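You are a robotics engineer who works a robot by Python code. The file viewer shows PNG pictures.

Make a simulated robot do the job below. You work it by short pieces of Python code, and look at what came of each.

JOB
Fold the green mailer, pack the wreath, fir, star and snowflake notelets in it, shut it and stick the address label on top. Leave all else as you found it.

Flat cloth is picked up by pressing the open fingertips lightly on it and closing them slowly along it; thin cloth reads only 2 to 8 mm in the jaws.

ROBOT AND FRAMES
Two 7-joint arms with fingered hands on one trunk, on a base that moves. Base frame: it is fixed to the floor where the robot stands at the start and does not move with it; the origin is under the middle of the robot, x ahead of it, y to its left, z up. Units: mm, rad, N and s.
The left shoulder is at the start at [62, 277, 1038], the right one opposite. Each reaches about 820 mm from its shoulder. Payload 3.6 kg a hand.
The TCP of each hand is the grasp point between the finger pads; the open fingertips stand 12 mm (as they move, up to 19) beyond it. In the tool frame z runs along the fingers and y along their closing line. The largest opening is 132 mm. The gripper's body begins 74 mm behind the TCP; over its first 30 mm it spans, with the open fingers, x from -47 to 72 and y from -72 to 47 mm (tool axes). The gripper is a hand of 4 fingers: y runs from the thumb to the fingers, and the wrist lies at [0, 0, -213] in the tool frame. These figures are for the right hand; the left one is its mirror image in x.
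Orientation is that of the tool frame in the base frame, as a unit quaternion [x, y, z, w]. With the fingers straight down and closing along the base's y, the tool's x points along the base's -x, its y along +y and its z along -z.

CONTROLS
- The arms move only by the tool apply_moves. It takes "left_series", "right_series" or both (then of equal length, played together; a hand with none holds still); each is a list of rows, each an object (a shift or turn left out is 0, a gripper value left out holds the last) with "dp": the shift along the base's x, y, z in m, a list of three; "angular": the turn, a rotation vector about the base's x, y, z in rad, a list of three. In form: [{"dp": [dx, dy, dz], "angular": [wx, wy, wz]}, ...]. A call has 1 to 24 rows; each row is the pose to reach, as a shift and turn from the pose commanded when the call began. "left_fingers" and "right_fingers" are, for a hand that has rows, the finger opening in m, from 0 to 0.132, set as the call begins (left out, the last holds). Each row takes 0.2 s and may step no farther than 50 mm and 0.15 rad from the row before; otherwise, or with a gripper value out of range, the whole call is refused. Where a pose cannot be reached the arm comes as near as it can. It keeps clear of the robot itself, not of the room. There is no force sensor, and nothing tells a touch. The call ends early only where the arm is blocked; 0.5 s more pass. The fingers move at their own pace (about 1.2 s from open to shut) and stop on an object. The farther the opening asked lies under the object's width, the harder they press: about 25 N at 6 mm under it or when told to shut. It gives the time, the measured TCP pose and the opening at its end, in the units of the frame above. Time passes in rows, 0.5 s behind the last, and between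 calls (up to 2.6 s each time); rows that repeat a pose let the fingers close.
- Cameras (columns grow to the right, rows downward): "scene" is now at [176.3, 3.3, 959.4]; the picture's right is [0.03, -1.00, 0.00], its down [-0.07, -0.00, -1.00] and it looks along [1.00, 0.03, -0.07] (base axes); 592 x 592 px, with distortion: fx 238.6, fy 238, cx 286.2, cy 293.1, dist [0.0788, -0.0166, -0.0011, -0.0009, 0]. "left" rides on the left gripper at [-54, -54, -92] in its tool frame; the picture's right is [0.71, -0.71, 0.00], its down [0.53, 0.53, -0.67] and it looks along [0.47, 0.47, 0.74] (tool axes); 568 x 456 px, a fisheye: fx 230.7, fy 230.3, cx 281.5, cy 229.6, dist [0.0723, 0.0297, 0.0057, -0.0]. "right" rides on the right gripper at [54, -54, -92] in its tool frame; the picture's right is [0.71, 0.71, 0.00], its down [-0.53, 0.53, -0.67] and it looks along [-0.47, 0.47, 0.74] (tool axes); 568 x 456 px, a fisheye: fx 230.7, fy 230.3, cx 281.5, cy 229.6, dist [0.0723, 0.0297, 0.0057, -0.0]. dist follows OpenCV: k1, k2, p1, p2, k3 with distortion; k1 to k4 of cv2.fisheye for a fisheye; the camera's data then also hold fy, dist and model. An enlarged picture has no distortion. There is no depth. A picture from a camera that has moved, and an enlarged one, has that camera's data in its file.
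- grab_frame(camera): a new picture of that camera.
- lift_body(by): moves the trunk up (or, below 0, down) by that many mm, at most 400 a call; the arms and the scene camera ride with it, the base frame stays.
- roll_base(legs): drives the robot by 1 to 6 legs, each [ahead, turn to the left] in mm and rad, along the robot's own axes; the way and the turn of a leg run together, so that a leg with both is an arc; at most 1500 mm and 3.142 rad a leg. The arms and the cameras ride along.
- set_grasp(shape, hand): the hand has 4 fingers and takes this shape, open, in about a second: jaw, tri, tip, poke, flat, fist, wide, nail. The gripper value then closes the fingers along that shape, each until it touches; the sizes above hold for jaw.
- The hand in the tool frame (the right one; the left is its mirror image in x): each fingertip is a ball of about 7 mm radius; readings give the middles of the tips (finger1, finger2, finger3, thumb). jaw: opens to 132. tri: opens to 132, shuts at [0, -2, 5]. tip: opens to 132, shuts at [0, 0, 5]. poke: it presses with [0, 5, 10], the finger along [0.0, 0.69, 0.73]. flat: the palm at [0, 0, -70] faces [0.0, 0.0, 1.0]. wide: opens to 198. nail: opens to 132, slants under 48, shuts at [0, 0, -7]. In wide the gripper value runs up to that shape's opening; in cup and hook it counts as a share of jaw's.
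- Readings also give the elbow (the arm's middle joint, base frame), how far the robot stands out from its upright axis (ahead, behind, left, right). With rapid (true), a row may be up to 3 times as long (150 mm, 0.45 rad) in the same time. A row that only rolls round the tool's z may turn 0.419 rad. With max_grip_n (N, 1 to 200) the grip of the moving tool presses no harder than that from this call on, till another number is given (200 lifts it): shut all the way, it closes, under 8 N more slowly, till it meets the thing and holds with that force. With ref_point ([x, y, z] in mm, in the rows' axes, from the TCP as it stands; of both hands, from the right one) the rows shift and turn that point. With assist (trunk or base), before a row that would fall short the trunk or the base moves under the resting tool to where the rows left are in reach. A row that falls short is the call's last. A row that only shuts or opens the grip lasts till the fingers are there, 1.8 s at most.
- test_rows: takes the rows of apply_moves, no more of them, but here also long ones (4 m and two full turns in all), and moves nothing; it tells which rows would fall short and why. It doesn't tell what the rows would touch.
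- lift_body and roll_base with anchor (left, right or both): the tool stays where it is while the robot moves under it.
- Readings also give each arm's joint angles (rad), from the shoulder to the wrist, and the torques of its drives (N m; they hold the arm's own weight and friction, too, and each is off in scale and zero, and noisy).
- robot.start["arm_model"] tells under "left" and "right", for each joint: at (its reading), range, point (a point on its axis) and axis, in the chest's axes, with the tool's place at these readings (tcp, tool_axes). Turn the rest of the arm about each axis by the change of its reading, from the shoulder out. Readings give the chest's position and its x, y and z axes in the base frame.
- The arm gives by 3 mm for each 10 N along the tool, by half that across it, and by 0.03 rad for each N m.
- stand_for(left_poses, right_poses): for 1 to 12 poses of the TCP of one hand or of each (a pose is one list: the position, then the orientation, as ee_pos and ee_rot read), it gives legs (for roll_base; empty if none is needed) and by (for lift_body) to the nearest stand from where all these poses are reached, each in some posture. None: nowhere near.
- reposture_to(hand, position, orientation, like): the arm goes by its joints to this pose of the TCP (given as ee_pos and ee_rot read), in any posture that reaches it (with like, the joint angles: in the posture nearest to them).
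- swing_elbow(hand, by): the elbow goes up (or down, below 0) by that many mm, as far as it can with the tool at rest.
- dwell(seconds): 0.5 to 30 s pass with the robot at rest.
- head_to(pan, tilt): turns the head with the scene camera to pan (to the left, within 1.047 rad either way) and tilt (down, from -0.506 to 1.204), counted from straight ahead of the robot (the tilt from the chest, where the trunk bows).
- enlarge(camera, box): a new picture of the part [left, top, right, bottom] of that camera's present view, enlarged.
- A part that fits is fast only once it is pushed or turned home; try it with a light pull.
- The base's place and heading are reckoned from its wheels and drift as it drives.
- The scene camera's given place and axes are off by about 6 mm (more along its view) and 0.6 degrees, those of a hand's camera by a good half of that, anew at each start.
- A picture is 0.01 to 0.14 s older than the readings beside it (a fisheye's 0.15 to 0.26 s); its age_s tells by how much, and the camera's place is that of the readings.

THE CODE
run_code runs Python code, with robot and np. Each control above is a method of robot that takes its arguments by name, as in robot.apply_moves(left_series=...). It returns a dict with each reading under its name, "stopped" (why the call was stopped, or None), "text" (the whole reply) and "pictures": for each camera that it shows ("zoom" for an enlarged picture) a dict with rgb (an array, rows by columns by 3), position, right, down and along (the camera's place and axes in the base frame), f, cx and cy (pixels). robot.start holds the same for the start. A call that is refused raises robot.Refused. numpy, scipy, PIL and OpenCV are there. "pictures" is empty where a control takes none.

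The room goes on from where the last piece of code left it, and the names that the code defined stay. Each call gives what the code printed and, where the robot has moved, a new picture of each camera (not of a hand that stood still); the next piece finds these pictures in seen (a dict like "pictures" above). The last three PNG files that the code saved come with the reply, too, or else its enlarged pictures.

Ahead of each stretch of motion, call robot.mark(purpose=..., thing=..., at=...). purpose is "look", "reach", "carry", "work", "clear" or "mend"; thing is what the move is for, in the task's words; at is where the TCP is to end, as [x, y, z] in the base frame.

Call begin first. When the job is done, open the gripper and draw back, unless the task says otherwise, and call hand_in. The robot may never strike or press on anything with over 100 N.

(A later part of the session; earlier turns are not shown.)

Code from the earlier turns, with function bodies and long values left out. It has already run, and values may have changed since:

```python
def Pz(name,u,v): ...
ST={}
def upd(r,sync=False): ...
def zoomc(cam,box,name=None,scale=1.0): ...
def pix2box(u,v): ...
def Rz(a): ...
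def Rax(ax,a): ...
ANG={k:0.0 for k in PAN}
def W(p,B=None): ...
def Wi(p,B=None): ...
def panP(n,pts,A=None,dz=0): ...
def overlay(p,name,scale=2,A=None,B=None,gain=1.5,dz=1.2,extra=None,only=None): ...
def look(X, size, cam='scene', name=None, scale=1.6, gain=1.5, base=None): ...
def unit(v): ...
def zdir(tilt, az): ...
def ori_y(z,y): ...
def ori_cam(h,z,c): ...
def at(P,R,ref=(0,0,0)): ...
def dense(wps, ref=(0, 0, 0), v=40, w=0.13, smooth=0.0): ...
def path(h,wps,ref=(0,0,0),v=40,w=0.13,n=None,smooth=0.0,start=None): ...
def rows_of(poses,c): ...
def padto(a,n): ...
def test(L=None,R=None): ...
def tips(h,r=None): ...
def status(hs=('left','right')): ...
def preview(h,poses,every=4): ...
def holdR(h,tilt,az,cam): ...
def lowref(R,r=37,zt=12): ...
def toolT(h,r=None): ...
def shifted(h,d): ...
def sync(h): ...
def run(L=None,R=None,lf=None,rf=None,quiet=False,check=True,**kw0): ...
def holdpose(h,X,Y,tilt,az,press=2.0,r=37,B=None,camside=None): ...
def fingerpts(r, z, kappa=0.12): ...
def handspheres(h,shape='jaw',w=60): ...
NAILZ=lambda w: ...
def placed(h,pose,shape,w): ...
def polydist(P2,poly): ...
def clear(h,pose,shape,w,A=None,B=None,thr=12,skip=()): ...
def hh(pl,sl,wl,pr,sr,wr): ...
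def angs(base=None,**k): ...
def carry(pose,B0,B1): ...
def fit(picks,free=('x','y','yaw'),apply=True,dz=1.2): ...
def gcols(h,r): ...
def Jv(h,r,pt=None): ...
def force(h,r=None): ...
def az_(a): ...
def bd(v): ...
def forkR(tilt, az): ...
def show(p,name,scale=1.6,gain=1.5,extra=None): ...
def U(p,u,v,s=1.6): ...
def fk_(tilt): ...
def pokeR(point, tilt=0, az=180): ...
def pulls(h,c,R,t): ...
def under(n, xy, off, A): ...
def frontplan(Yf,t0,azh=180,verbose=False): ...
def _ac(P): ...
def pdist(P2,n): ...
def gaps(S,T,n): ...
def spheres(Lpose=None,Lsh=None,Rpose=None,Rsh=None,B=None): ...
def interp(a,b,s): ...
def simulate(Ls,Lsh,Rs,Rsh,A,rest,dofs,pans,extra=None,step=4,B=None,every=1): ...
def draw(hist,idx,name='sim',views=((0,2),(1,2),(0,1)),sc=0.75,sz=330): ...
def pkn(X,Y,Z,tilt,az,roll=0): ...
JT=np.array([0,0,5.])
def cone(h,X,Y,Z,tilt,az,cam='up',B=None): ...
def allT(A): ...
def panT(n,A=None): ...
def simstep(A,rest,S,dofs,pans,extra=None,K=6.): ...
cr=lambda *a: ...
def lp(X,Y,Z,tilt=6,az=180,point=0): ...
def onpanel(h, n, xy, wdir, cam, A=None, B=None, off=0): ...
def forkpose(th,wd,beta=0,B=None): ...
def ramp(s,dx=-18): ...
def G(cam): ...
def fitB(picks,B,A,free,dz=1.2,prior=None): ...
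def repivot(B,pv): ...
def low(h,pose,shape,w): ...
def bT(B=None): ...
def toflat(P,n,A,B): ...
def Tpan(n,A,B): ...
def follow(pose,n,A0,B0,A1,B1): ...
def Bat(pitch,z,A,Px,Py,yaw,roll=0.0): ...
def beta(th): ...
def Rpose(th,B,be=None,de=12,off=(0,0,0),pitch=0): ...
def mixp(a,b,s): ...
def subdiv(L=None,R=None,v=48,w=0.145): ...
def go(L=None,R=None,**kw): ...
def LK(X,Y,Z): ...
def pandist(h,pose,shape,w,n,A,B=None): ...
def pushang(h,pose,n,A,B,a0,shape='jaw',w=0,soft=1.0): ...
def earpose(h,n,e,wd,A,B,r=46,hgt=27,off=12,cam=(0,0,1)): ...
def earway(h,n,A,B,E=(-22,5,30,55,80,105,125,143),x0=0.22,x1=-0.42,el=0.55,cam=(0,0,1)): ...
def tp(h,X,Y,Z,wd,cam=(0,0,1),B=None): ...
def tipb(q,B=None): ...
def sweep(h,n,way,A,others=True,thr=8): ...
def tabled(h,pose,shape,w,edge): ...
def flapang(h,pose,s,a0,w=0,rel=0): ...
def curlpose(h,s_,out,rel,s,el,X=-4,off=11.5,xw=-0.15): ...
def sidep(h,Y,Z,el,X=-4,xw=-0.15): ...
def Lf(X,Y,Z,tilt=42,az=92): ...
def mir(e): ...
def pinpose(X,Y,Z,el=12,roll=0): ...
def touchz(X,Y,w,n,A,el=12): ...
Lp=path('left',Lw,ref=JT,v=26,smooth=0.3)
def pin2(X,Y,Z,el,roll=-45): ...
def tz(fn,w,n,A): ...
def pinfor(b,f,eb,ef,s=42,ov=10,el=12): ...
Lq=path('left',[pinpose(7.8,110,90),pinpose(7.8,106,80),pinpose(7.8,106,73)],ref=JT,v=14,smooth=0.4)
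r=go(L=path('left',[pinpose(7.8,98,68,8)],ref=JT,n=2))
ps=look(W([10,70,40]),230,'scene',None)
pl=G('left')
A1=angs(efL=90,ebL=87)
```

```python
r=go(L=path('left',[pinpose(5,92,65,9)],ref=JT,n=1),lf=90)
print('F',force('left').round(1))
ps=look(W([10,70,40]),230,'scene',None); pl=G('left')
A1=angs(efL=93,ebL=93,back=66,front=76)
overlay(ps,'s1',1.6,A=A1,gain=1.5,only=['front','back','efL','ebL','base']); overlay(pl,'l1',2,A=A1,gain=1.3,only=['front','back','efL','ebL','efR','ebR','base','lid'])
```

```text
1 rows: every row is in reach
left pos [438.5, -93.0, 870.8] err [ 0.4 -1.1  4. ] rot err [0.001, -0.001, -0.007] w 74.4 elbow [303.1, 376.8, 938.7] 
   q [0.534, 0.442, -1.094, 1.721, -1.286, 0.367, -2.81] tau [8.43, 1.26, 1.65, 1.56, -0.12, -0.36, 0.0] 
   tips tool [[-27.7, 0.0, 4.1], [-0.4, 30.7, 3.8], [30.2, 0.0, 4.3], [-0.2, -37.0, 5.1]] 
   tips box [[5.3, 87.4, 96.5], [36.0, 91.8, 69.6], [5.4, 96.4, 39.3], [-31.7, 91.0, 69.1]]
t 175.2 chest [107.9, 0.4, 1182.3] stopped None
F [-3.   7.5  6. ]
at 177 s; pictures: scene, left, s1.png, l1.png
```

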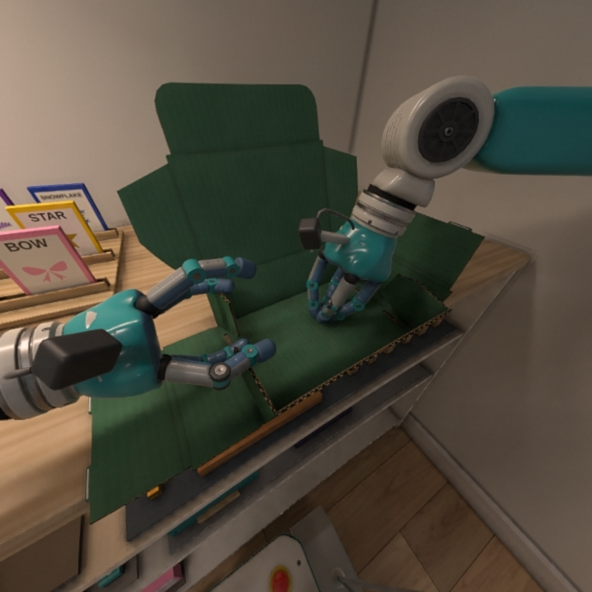

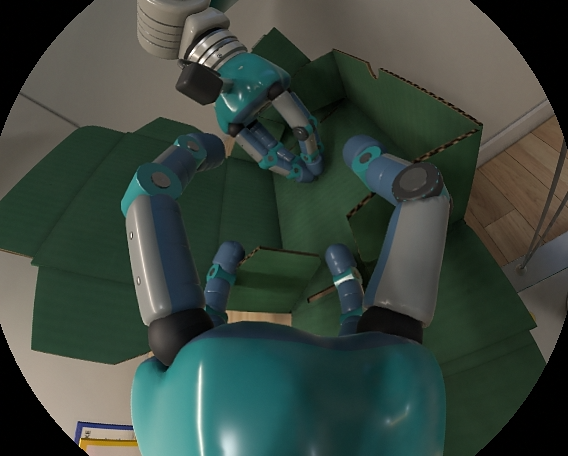

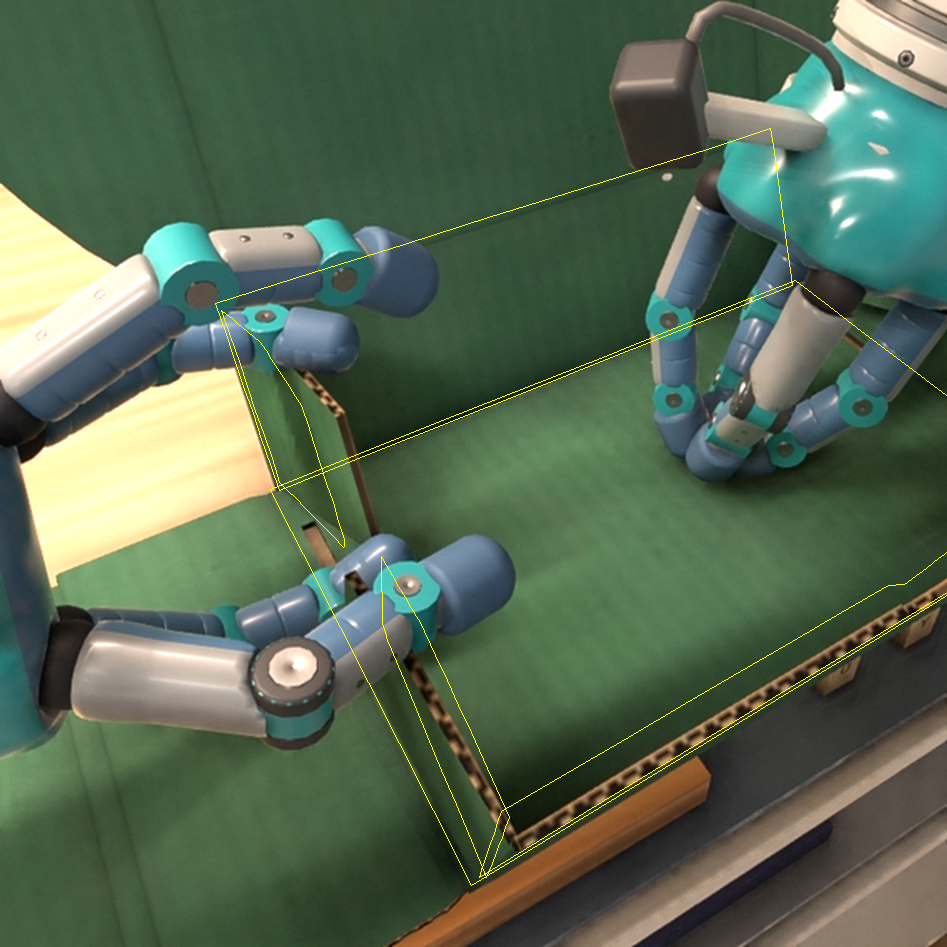

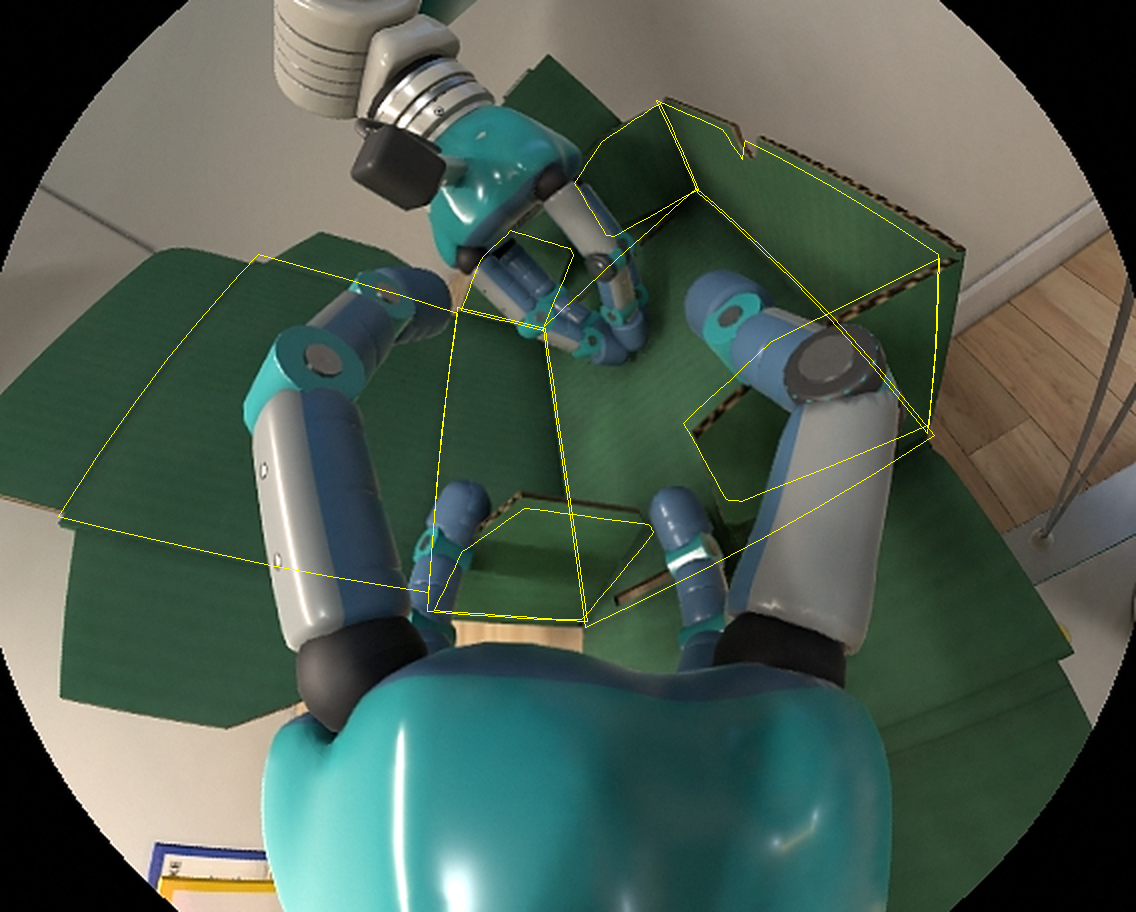

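```python
rr=robot.grab_frame(camera='left'); print(list(rr.keys())); print(rr['text'][:1500])
```

```text
['stopped', 'text', 'taken', 'pictures']
taken
at 177 s; pictures: none, as the robot has not moved
```

```python
r=robot.dwell(seconds=0.5); ST['r']=r; status(['left']); print(force('left').round(1))
ps=look(W([0,95,50]),130,'scene','s1',1.6,1.6)
pl=G('left'); 
A1=angs(efL=88,ebL=100,back=66,front=71)
overlay(pl,'l1',2,A=A1,gain=1.3,only=['front','back','efL','ebL','efR','ebR','base','lid'])
```

```text
left pos [438.1, -92.3, 875.8] err [ 0.  -0.4  9. ] rot err [-0.005, -0.014, -0.004] w 85.1 elbow [306.0, 380.7, 937.3] 
   q [0.538, 0.442, -1.094, 1.728, -1.292, 0.358, -2.806] tau [5.11, 4.69, -1.79, -2.07, -0.41, 0.53, 0.39] 
   tips tool [[-50.1, 0.1, 5.6], [0.2, 46.4, 5.2], [49.9, -0.2, 5.4], [0.4, -49.3, 4.2]] 
   tips box [[4.4, 83.5, 123.5], [51.4, 91.3, 74.4], [5.5, 98.8, 24.7], [-44.3, 92.7, 73.1]]
t 177.3 chest [106.8, -0.4, 1182.9] stopped None
[-1.5  4.4 14.6]
at 177 s; pictures: scene, s1.png, l1.png
```

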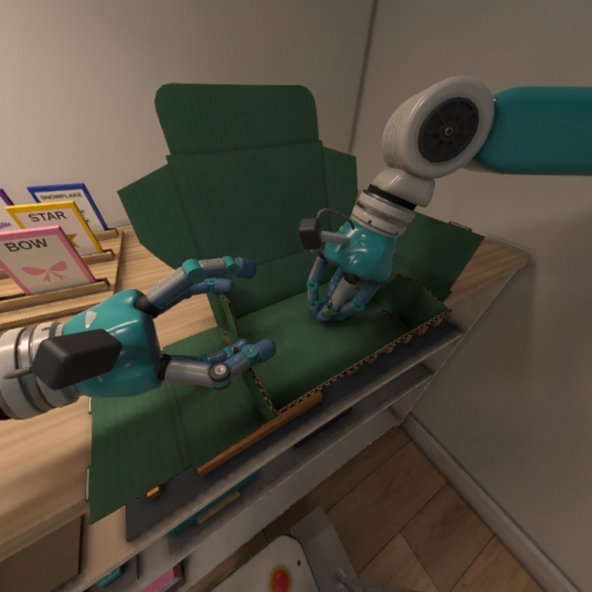

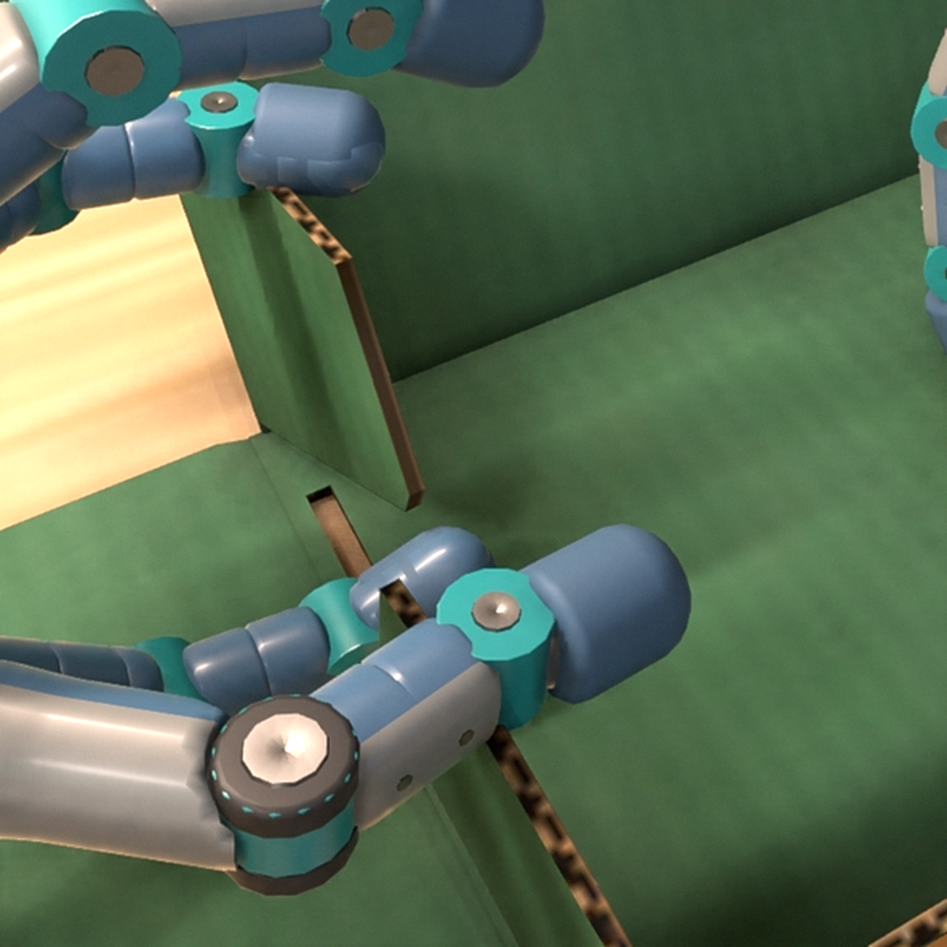

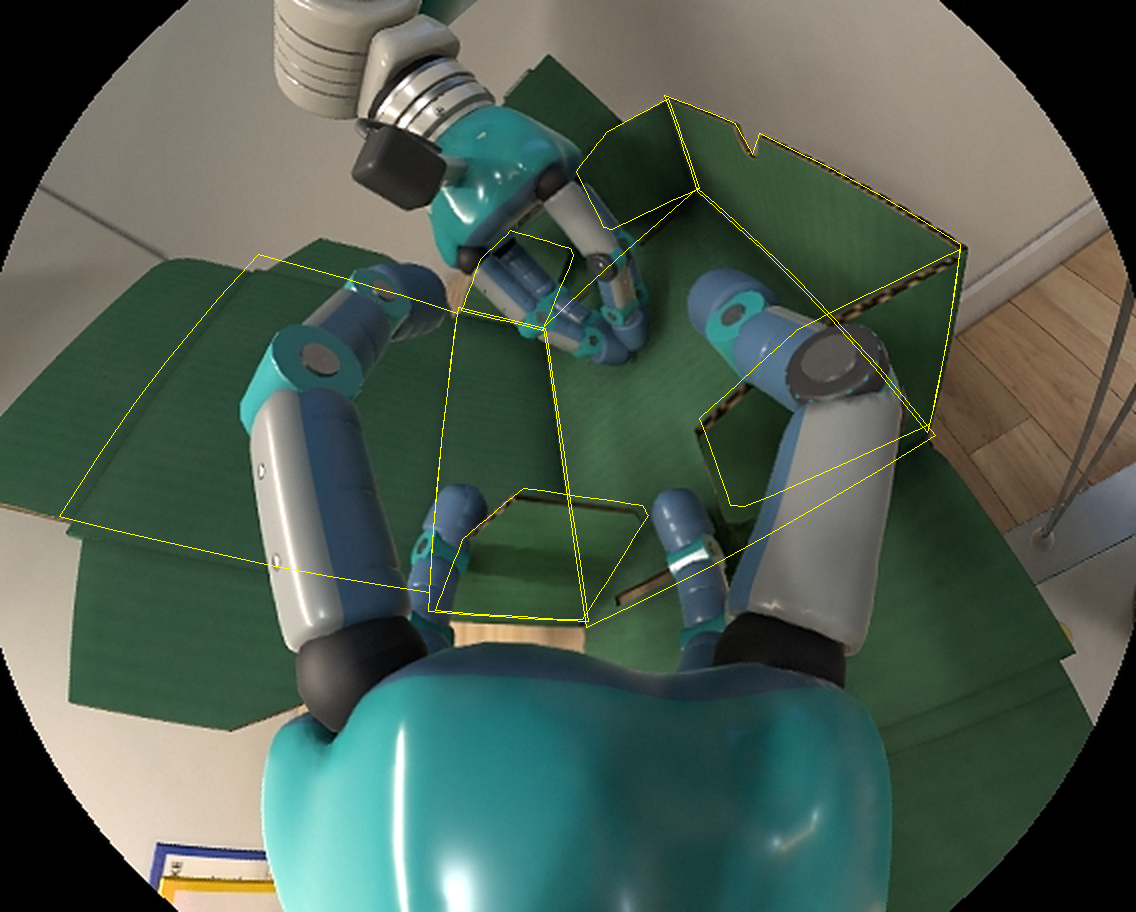

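```python
Lq=path('left',[pinpose(4,89,58,9),pinpose(1.5,82,53,9)],ref=JT,n=8)
r=go(L=Lq,lf=44,max_grip_n=7)
print('F',force('left').round(1))
```

```text
8 rows: every row is in reach
left pos [441.4, -102.7, 863.6] err [ 6.3 -0.6  8.8] rot err [-0.004, 0.012, 0.008] w 39.1 elbow [300.3, 364.0, 929.5] 
   q [0.525, 0.394, -1.091, 1.669, -1.281, 0.363, -2.829] tau [2.33, 2.08, -5.95, 0.01, -1.07, 2.71, -0.58] 
   tips tool [[-27.0, 0.3, 4.5], [0.1, 26.4, 3.9], [27.6, -0.1, 4.5], [0.6, -21.0, 4.1]] 
   tips box [[8.5, 77.4, 88.6], [34.2, 82.4, 61.6], [7.3, 85.8, 34.6], [-13.2, 81.9, 61.6]]
t 179.4 chest [108.3, -0.4, 1182.2] stopped None
F [ 8.3  6.  17.8]
at 180 s; pictures: scene, left
```

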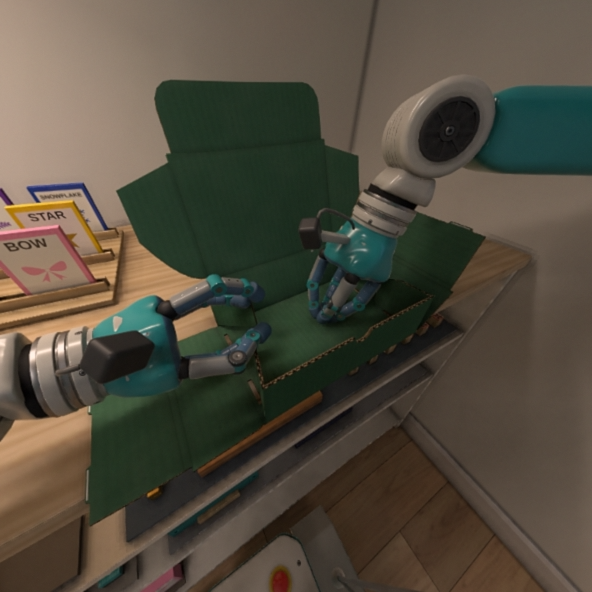

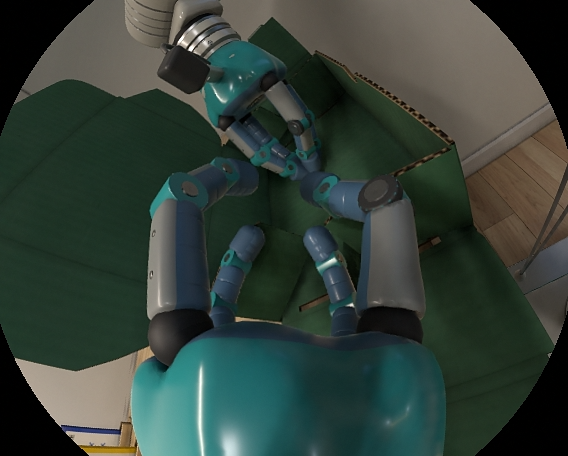

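```python
ps=look(W([10,85,45]),150,'scene',None); pl=G('left'); pr=G('right')
A1=angs(efL=100,ebL=120,back=68,front=91)
overlay(ps,'s1',1.6,A=A1,gain=1.7,only=['front','back','efL','ebL'])
overlay(pl,'l1',2,A=A1,gain=1.7,only=['front','back','efL','ebL','efR','ebR','base','lid'])
overlay(pr,'r1',2,A=A1,gain=1.5,only=['front','back','efL','ebL','base','lid'])
```

```text
at 180 s; pictures: s1.png, l1.png, r1.png
```

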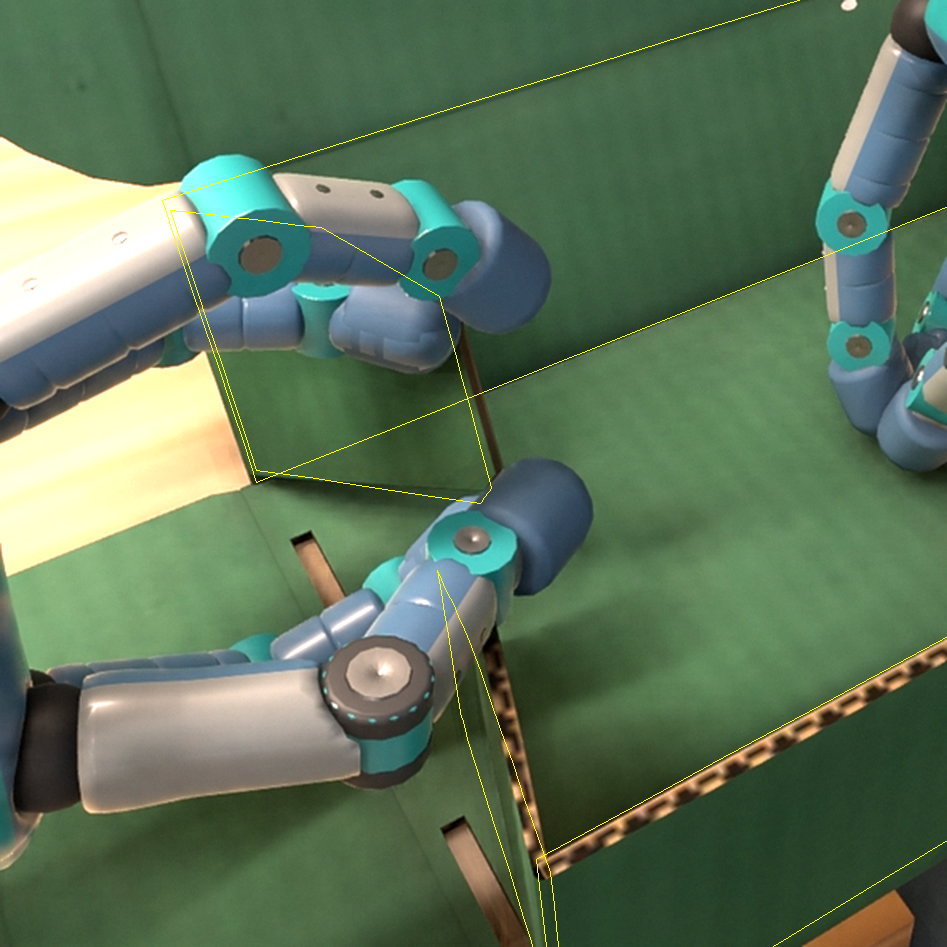

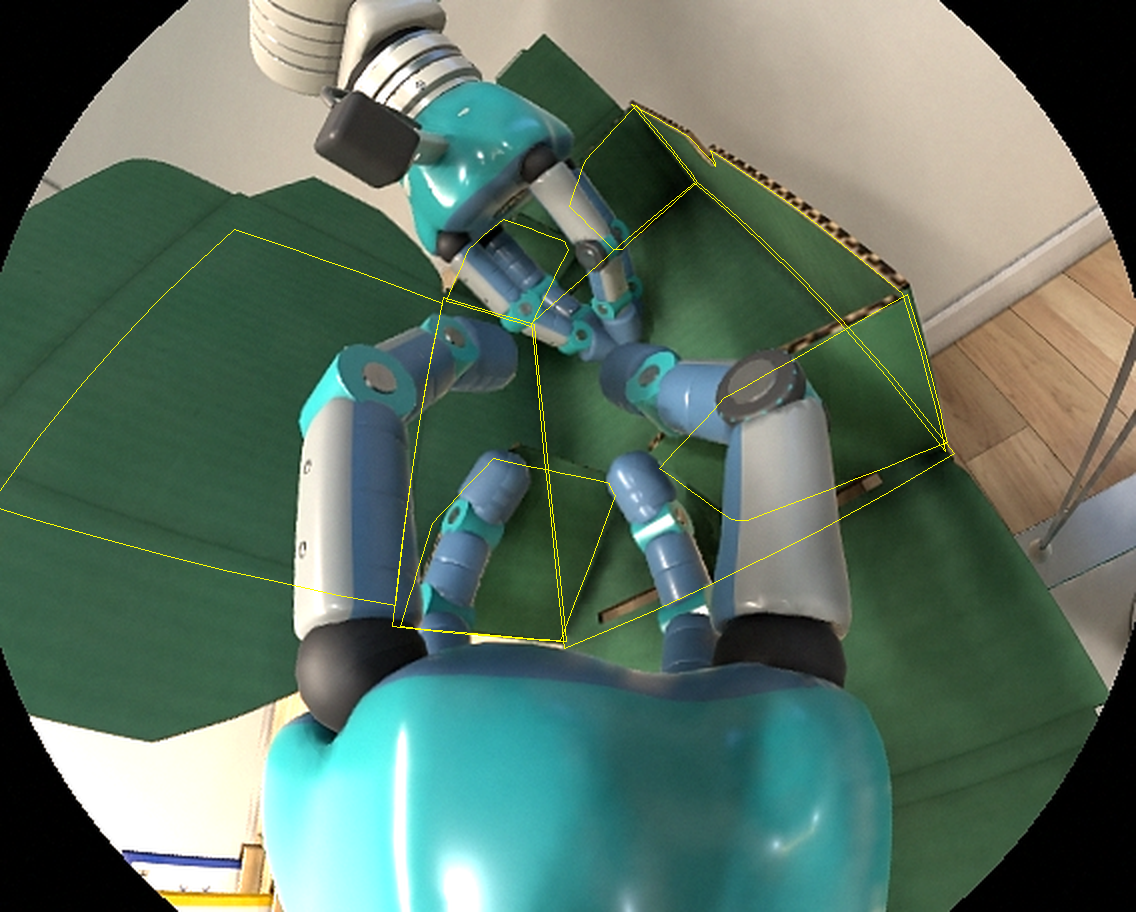

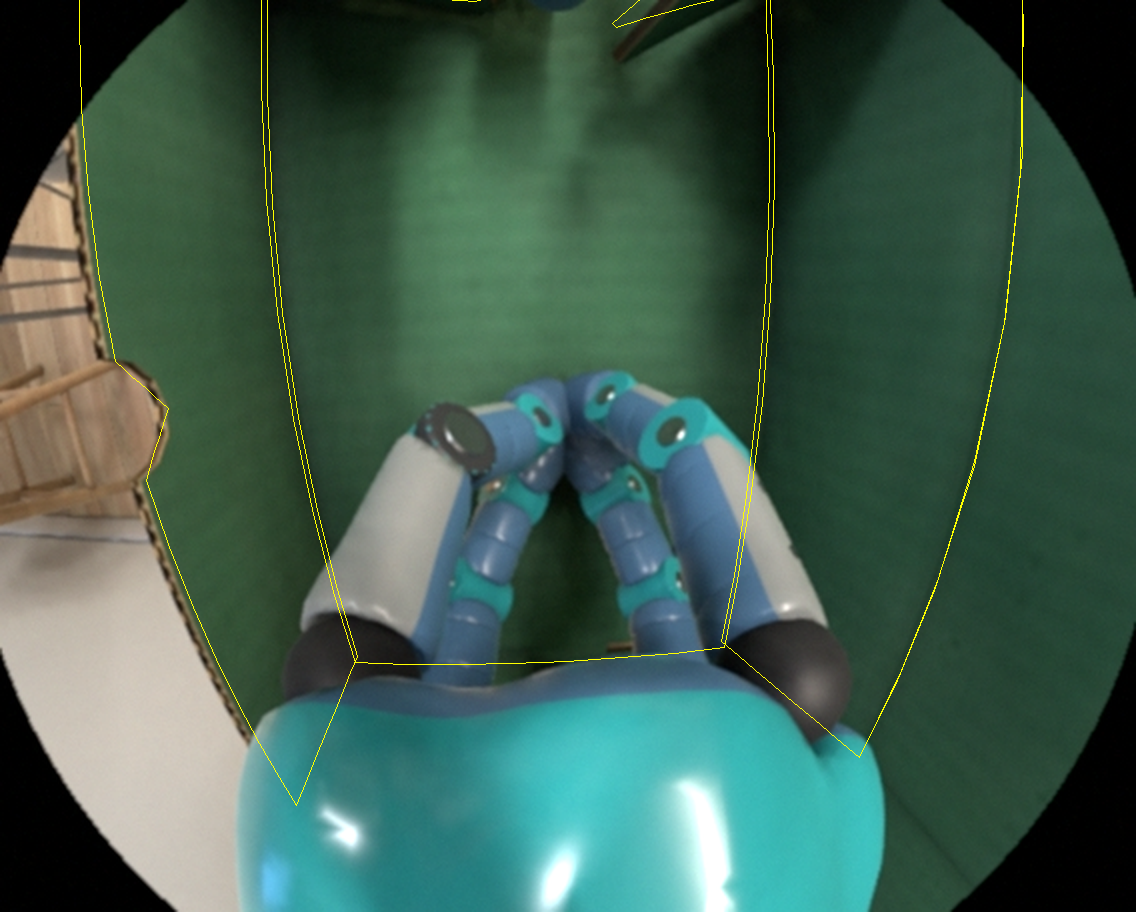

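```python
WP=108; rP=WP/2+7; REF2=np.array([rP/2,rP/2,5.])
def pin3(X,Y,Z,dr=0,el=5):
    R=pinpose(0,0,0,el,-45+dr)[1]; return at(W([X,Y,Z]),R,REF2)
def tipsof(q,w):
    r=w/2+7; T=np.array([[-r,0,5],[0,r,5],[r,0,5],[0,-r,5]]); return Wi(T@q[1].T+q[0])
for dr in (0,6,-6): print(dr,tipsof(pin3(0,86,70,dr),WP).round(1).tolist())
def tz3(X,Y,dr,n,A):
    z=110.
    while z>30 and pandist('left',pin3(X,Y,z,dr),'jaw',WP,n,A)[0]>0: z-=0.25
    d=pandist('left',pin3(X,Y,z,dr),'jaw',WP,n,A); return z,d[1],d[2].round().tolist()
for (b,f,X,dr) in [(68,77,20,-6),(79,77,6,-6),(90,77,-7,-6),(90,77,-7,0),(84,84,0,0)]:
    A=angs(back=b,front=f,efL=90,ebL=90); a=tz3(X,86,dr,'ebL',A); c=tz3(X,86,dr,'efL',A)
    print(b,f,X,dr,a,c,{k:v for k,v in clear('left',pin3(X,86,a[0],dr),'jaw',WP,A=A,thr=15).items()},hh(pin3(X,86,a[0],dr),'jaw',WP,ST['cmd_right'],'jaw',0))
for e in [(115,123,33),(95,123,45),(82,116,57),(72,106,70),(63,82,82)]:
    print(e,hh(pin3(0,78,68),'jaw',WP,sidep('right',e[0],e[1],e[2]),'jaw',0))
```

```text
0 [[43.1, 78.5, 155.9], [43.1, 86.0, 70.0], [-43.1, 86.0, 70.0], [-43.1, 78.5, 155.9]]
6 [[33.9, 78.1, 160.0], [42.9, 85.6, 74.5], [-42.9, 86.4, 65.5], [-51.9, 78.9, 151.0]]
-6 [[51.9, 78.9, 151.0], [42.9, 86.4, 65.5], [-42.9, 85.6, 74.5], [-33.9, 78.1, 160.0]]
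68 77 20 -6 (81.0, 'f2', [141.0, 147.0, -0.0]) (65.25, 'f3', [-130.0, 173.0, 0.0]) {'ebL:f2': -0.2} (48.0, 'th', 'cam')
79 77 6 -6 (78.0, 'f2', [141.0, 146.0, -0.0]) (68.75, 'f3', [-137.0, 160.0, 0.0]) {'efL:f3': 9.0, 'ebL:f2': -0.2} (50.9, 'th', 'cam')
90 77 -7 -6 (72.5, 'f2', [141.0, 145.0, -0.0]) (69.0, 'f3', [-140.0, 147.0, 0.0]) {'lid:f1': 7.5, 'efL:f3': 3.2, 'ebL:f2': -0.2, 'dL:f1': 6.0} (51.4, 'f1', 'cam')
90 77 -7 0 (68.0, 'f2', [141.0, 145.0, -0.0]) (73.75, 'f3', [-140.0, 147.0, -0.0]) {'efL:f3': -5.8, 'ebL:f2': -0.1, 'dL:f1': 14.8} (46.7, 'f1', 'cam')
84 84 0 0 (71.25, 'f2', [141.0, 145.0, -0.0]) (70.75, 'f3', [-140.0, 145.0, -0.0]) {'efL:f3': 0.5, 'ebL:f2': -0.1} (51.3, 'f1', 'cam')
(115, 123, 33) (172.9, 'th', 'th')
(95, 123, 45) (151.9, 'th', 'th')
(82, 116, 57) (133.6, 'th', 'th')
(72, 106, 70) (103.9, 'th', 'cam')
(63, 82, 82) (55.8, 'th', 'cam')
at 180 s; pictures: none, as the robot has not moved
```

```python
A1=angs(back=68,front=77,efL=91,ebL=90)
L1=path('left',[pinpose(2,86,78,9),pinpose(8,88,106,8,-15),pinpose(14,86,124,6,-33)],ref=JT,v=22,smooth=0.5)
L2=path('left',[pin3(20,88,94,-6),pin3(20,87,86,-6)],ref=JT,v=8,start=L1[-1],smooth=0.3)
for q in L1: print(tipb(q).round(),clear('left',q,'jaw',42,A=A1,thr=8),hh(q,'jaw',42,ST['cmd_right'],'jaw',0))
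for i,q in enumerate(L2): print(tipb(q).round(),clear('left',q,'jaw',min(108,60+22*i),A=A1,thr=8),clear('left',q,'jaw',108,A=A1,thr=8))
```

```text
[ 2. 85. 73.] {'efL:f3': 5.0, 'efL:th': 1.5, 'ebL:f2': -2.1, 'ebL:f3': 2.5} (43.5, 'f1', 'cam')
[ 4. 87. 88.] {'efL:f3': 6.9} (40.0, 'f1', 'cam')
[  7.  88. 101.] {'efL:f3': 7.8} (40.0, 'f1', 'cam')
[  9.  87. 110.] {} (41.6, 'f1', 'cam')
[ 12.  87. 117.] {} (42.8, 'th', 'cam')
[ 14.  86. 124.] {} (41.5, 'th', 'cam')
[ 18.  85. 129.] {} {}
[ 21.  85. 133.] {} {}
[ 24.  84. 135.] {} {}
[ 25.  83. 129.] {'ebL:f2': 4.6} {'ebL:f2': 4.6}
at 180 s; pictures: none, as the robot has not moved
```

```python
robot.mark(purpose='mend',thing='left ears of the mailer (pin anew after the back ear slipped)',at=pin3(20,86,75,-6)[0].tolist())
r=go(L=L1,quiet=True)
if r: r=go(L=L2,lf=WP,max_grip_n=30)
print(force('left').round(1))
ps=look(W([10,85,50]),200,'scene',None); pl=G('left')
overlay(ps,'s1',1.6,A=A1,gain=1.7,only=['front','back','efL','ebL'])
overlay(pl,'l1',2,A=A1,gain=1.5,only=['front','back','efL','ebL','efR','ebR','base','lid'])
```

```text
6 rows: every row is in reach
4 rows: every row is in reach
left pos [459.5, -98.7, 931.5] err [1.5 0.9 1.3] rot err [-0.001, 0.003, -0.002] w 107.9 elbow [353.7, 382.2, 979.7] 
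   q [0.726, 0.503, -1.183, 1.778, -1.0, 0.227, -2.0] tau [11.64, 1.17, 2.81, 3.29, 0.03, -0.37, -0.03] 
   tips tool [[-60.4, 0.8, 5.8], [-0.4, 60.3, 5.2], [61.2, 0.0, 5.8], [0.7, -60.2, 6.1]] 
   tips box [[73.6, 80.0, 167.1], [64.1, 87.9, 83.5], [-21.6, 86.7, 91.8], [-12.3, 79.1, 176.3]]
t 182.4 chest [107.0, 0.5, 1182.0] stopped None
[-1.5  7.3  2.1]
at 182 s; pictures: scene, left, s1.png, l1.png
```

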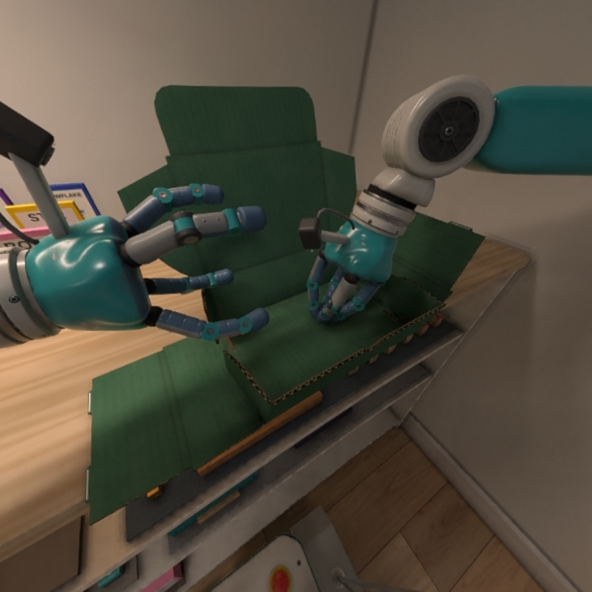

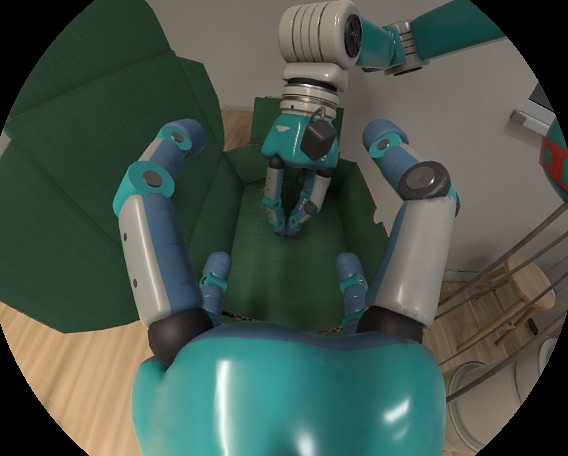

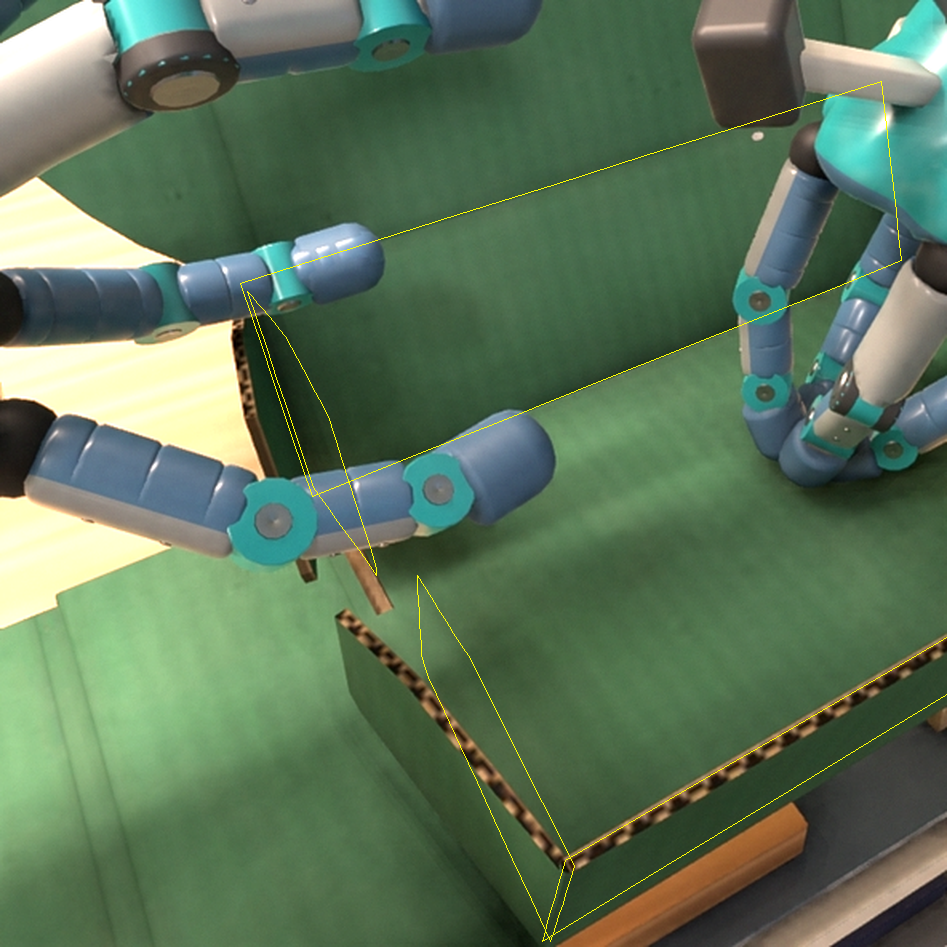

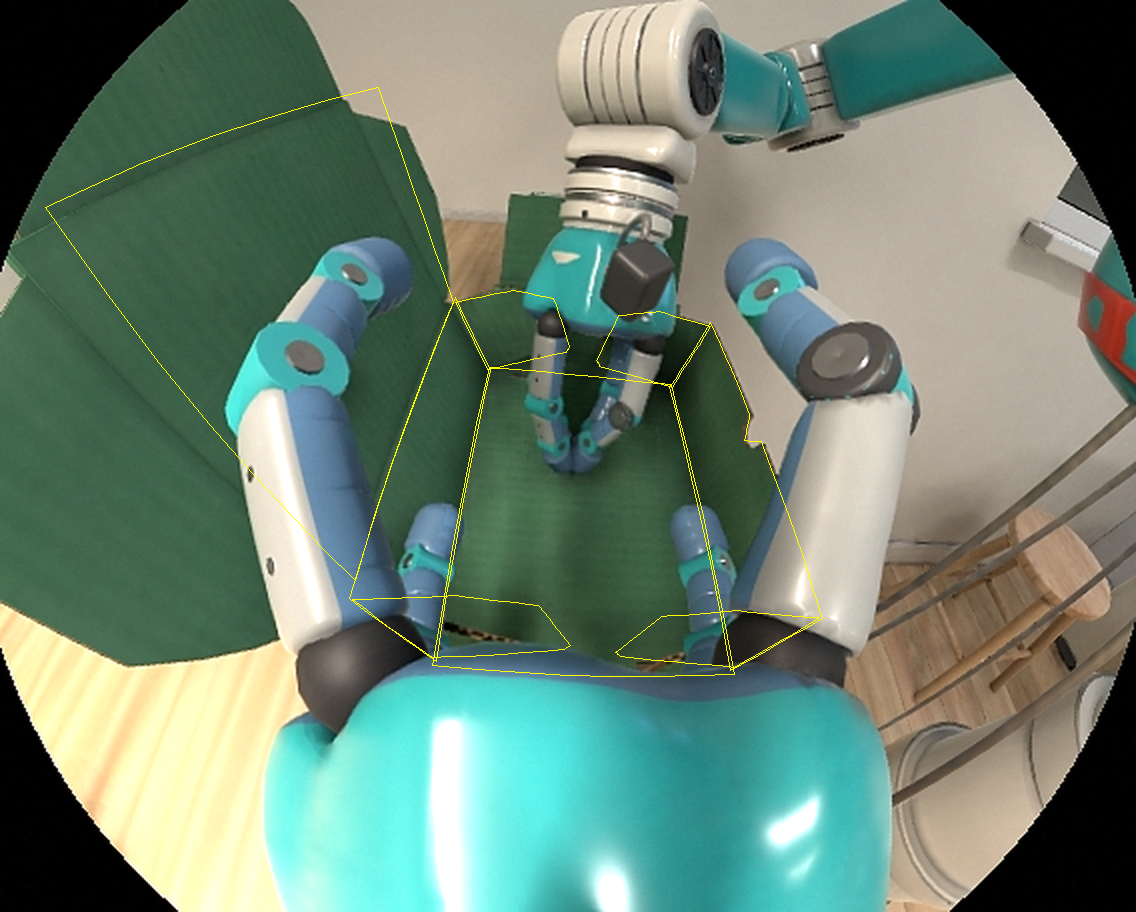

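```python
ANG.update(back=68,front=77,efL=73,ebL=73,lid=1.5)
robot.mark(purpose='work',thing='long walls of the mailer (pull upright by the left ears)',at=pin3(-3.5,72,56)[0].tolist())
L1=path('left',[pin3(20,91,82,-8),pin3(20,91,73,-8)],ref=REF2,n=2)
L1+=path('left',[pin3(6,87,69.5,-8),pin3(-10,83,64.5,-8)],ref=REF2,n=5,start=L1[-1])
r=go(L=L1)
print(force('left').round(1))
A1=angs(back=88,ebL=86)
ps=look(W([10,85,50]),200,'scene',None); pl=G('left')
overlay(ps,'s1',1.6,A=A1,gain=1.7,only=['front','back','efL','ebL'])
overlay(pl,'l1',2,A=A1,gain=1.5,only=['front','back','efL','ebL','efR','ebR','base','lid'])
```

```text
7 rows: every row is in reach
left pos [432.5, -106.1, 915.4] err [ 2.8 -1.   6.9] rot err [0.001, -0.02, -0.001] w 109.0 elbow [342.0, 381.1, 969.4] 
   q [0.691, 0.489, -1.239, 1.806, -1.033, 0.164, -2.002] tau [6.45, 2.82, -2.16, 0.27, 0.23, 0.61, 0.63] 
   tips tool [[-60.4, 0.8, 5.8], [-0.1, 61.2, 4.9], [61.2, 0.0, 5.8], [0.7, -60.2, 6.1]] 
   tips box [[46.7, 74.1, 150.4], [36.6, 82.4, 66.1], [-49.4, 80.6, 76.3], [-39.0, 72.9, 160.6]]
t 184.2 chest [106.7, 0.5, 1182.1] stopped None
[ 1.1  6.  12.4]
at 184 s; pictures: scene, left, s1.png, l1.png
```

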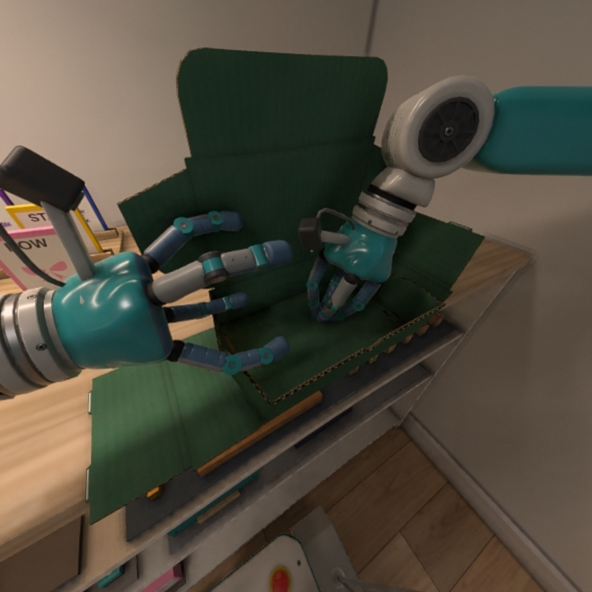

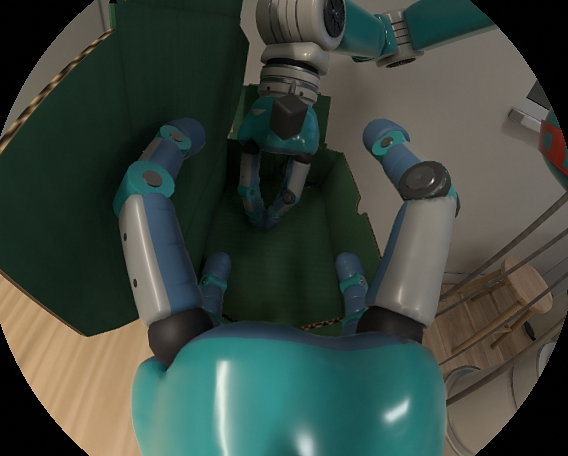

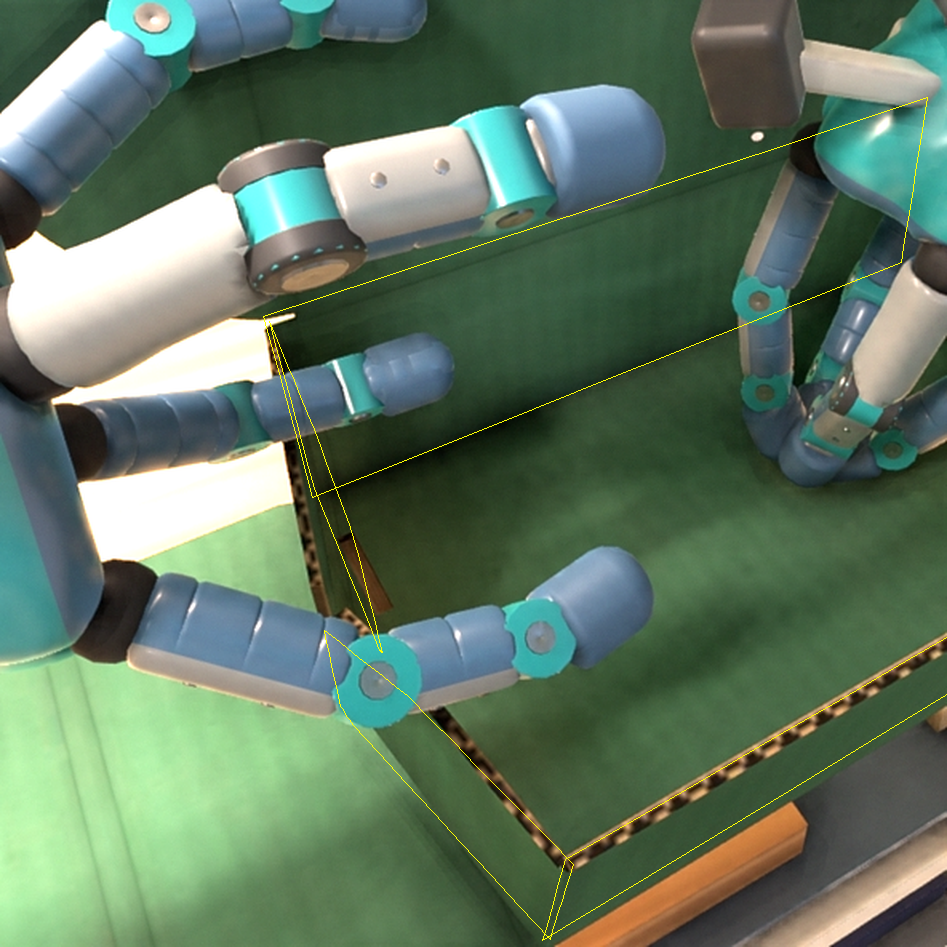

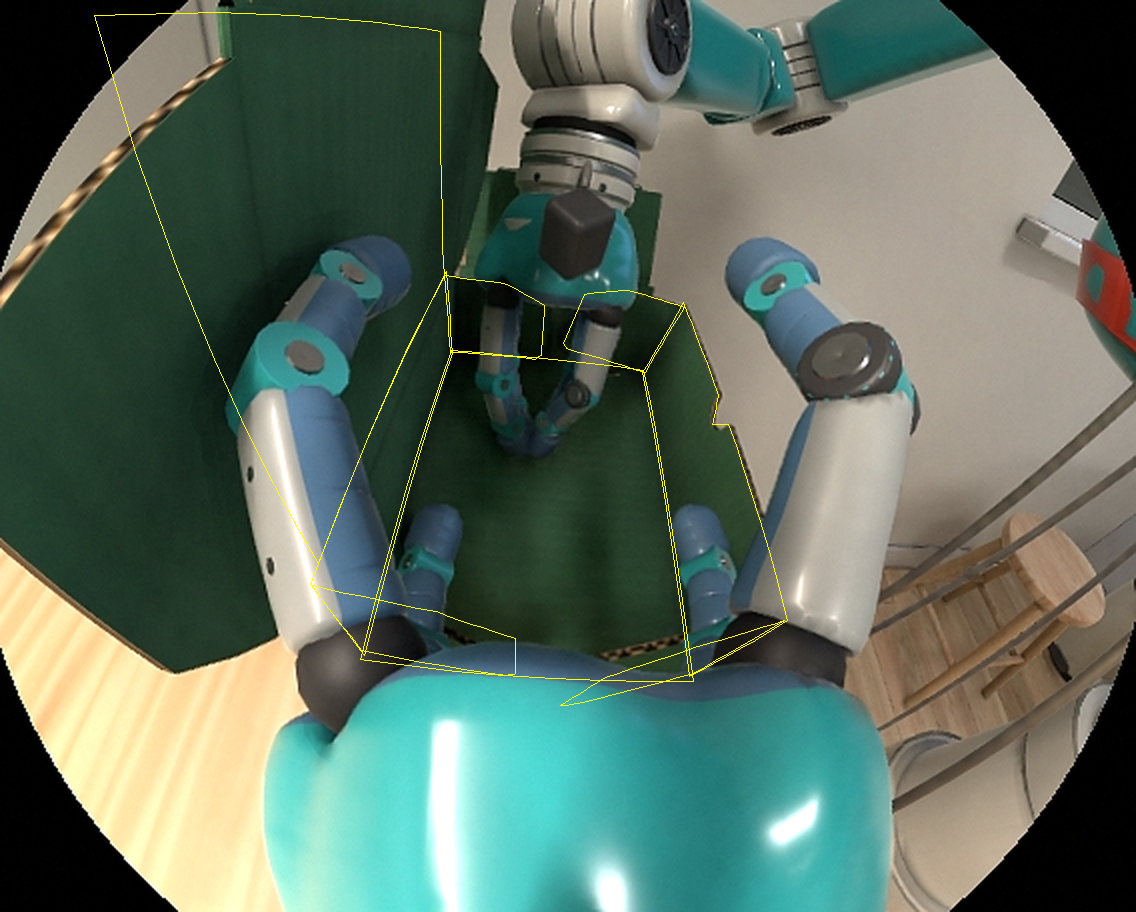

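```python
ANG.update(back=88,front=77,efL=77,ebL=77,lid=13)
L1=path('left',[pin3(-9,80,60,-2),pin3(-5,73,56.5,0),pin3(-2,66,55,0)],ref=REF2,n=5)
r=go(L=L1)
print(force('left').round(1))
A1=angs(back=84,front=84,ebL=100,efL=100)
ps=look(W([10,85,50]),200,'scene',None); pl=G('left')
overlay(ps,'s1',1.6,A=A1,gain=1.7,only=['front','back','efL','ebL'])
overlay(pl,'l1',2,A=A1,gain=1.5,only=['front','back','efL','ebL','efR','ebR','base','lid'])
```

```text
5 rows: every row is in reach
left pos [432.0, -124.3, 909.0] err [-0.6 -2.3  9.6] rot err [0.003, -0.003, 0.001] w 106.6 elbow [340.1, 361.4, 962.2] 
   q [0.684, 0.428, -1.234, 1.752, -1.103, 0.173, -2.08] tau [3.91, 5.43, -3.41, -4.61, -0.49, 0.57, 0.07] 
   tips tool [[-60.4, 0.8, 5.8], [0.4, 58.8, 6.0], [57.9, -0.2, 5.4], [0.1, -60.1, 5.7]] 
   tips box [[40.4, 55.4, 149.6], [38.7, 62.7, 65.9], [-43.7, 63.2, 66.8], [-45.4, 55.4, 149.6]]
t 185.7 chest [107.1, 1.5, 1182.9] stopped None
[-2.9  6.7 22.2]
at 186 s; pictures: scene, left, s1.png, l1.png
```

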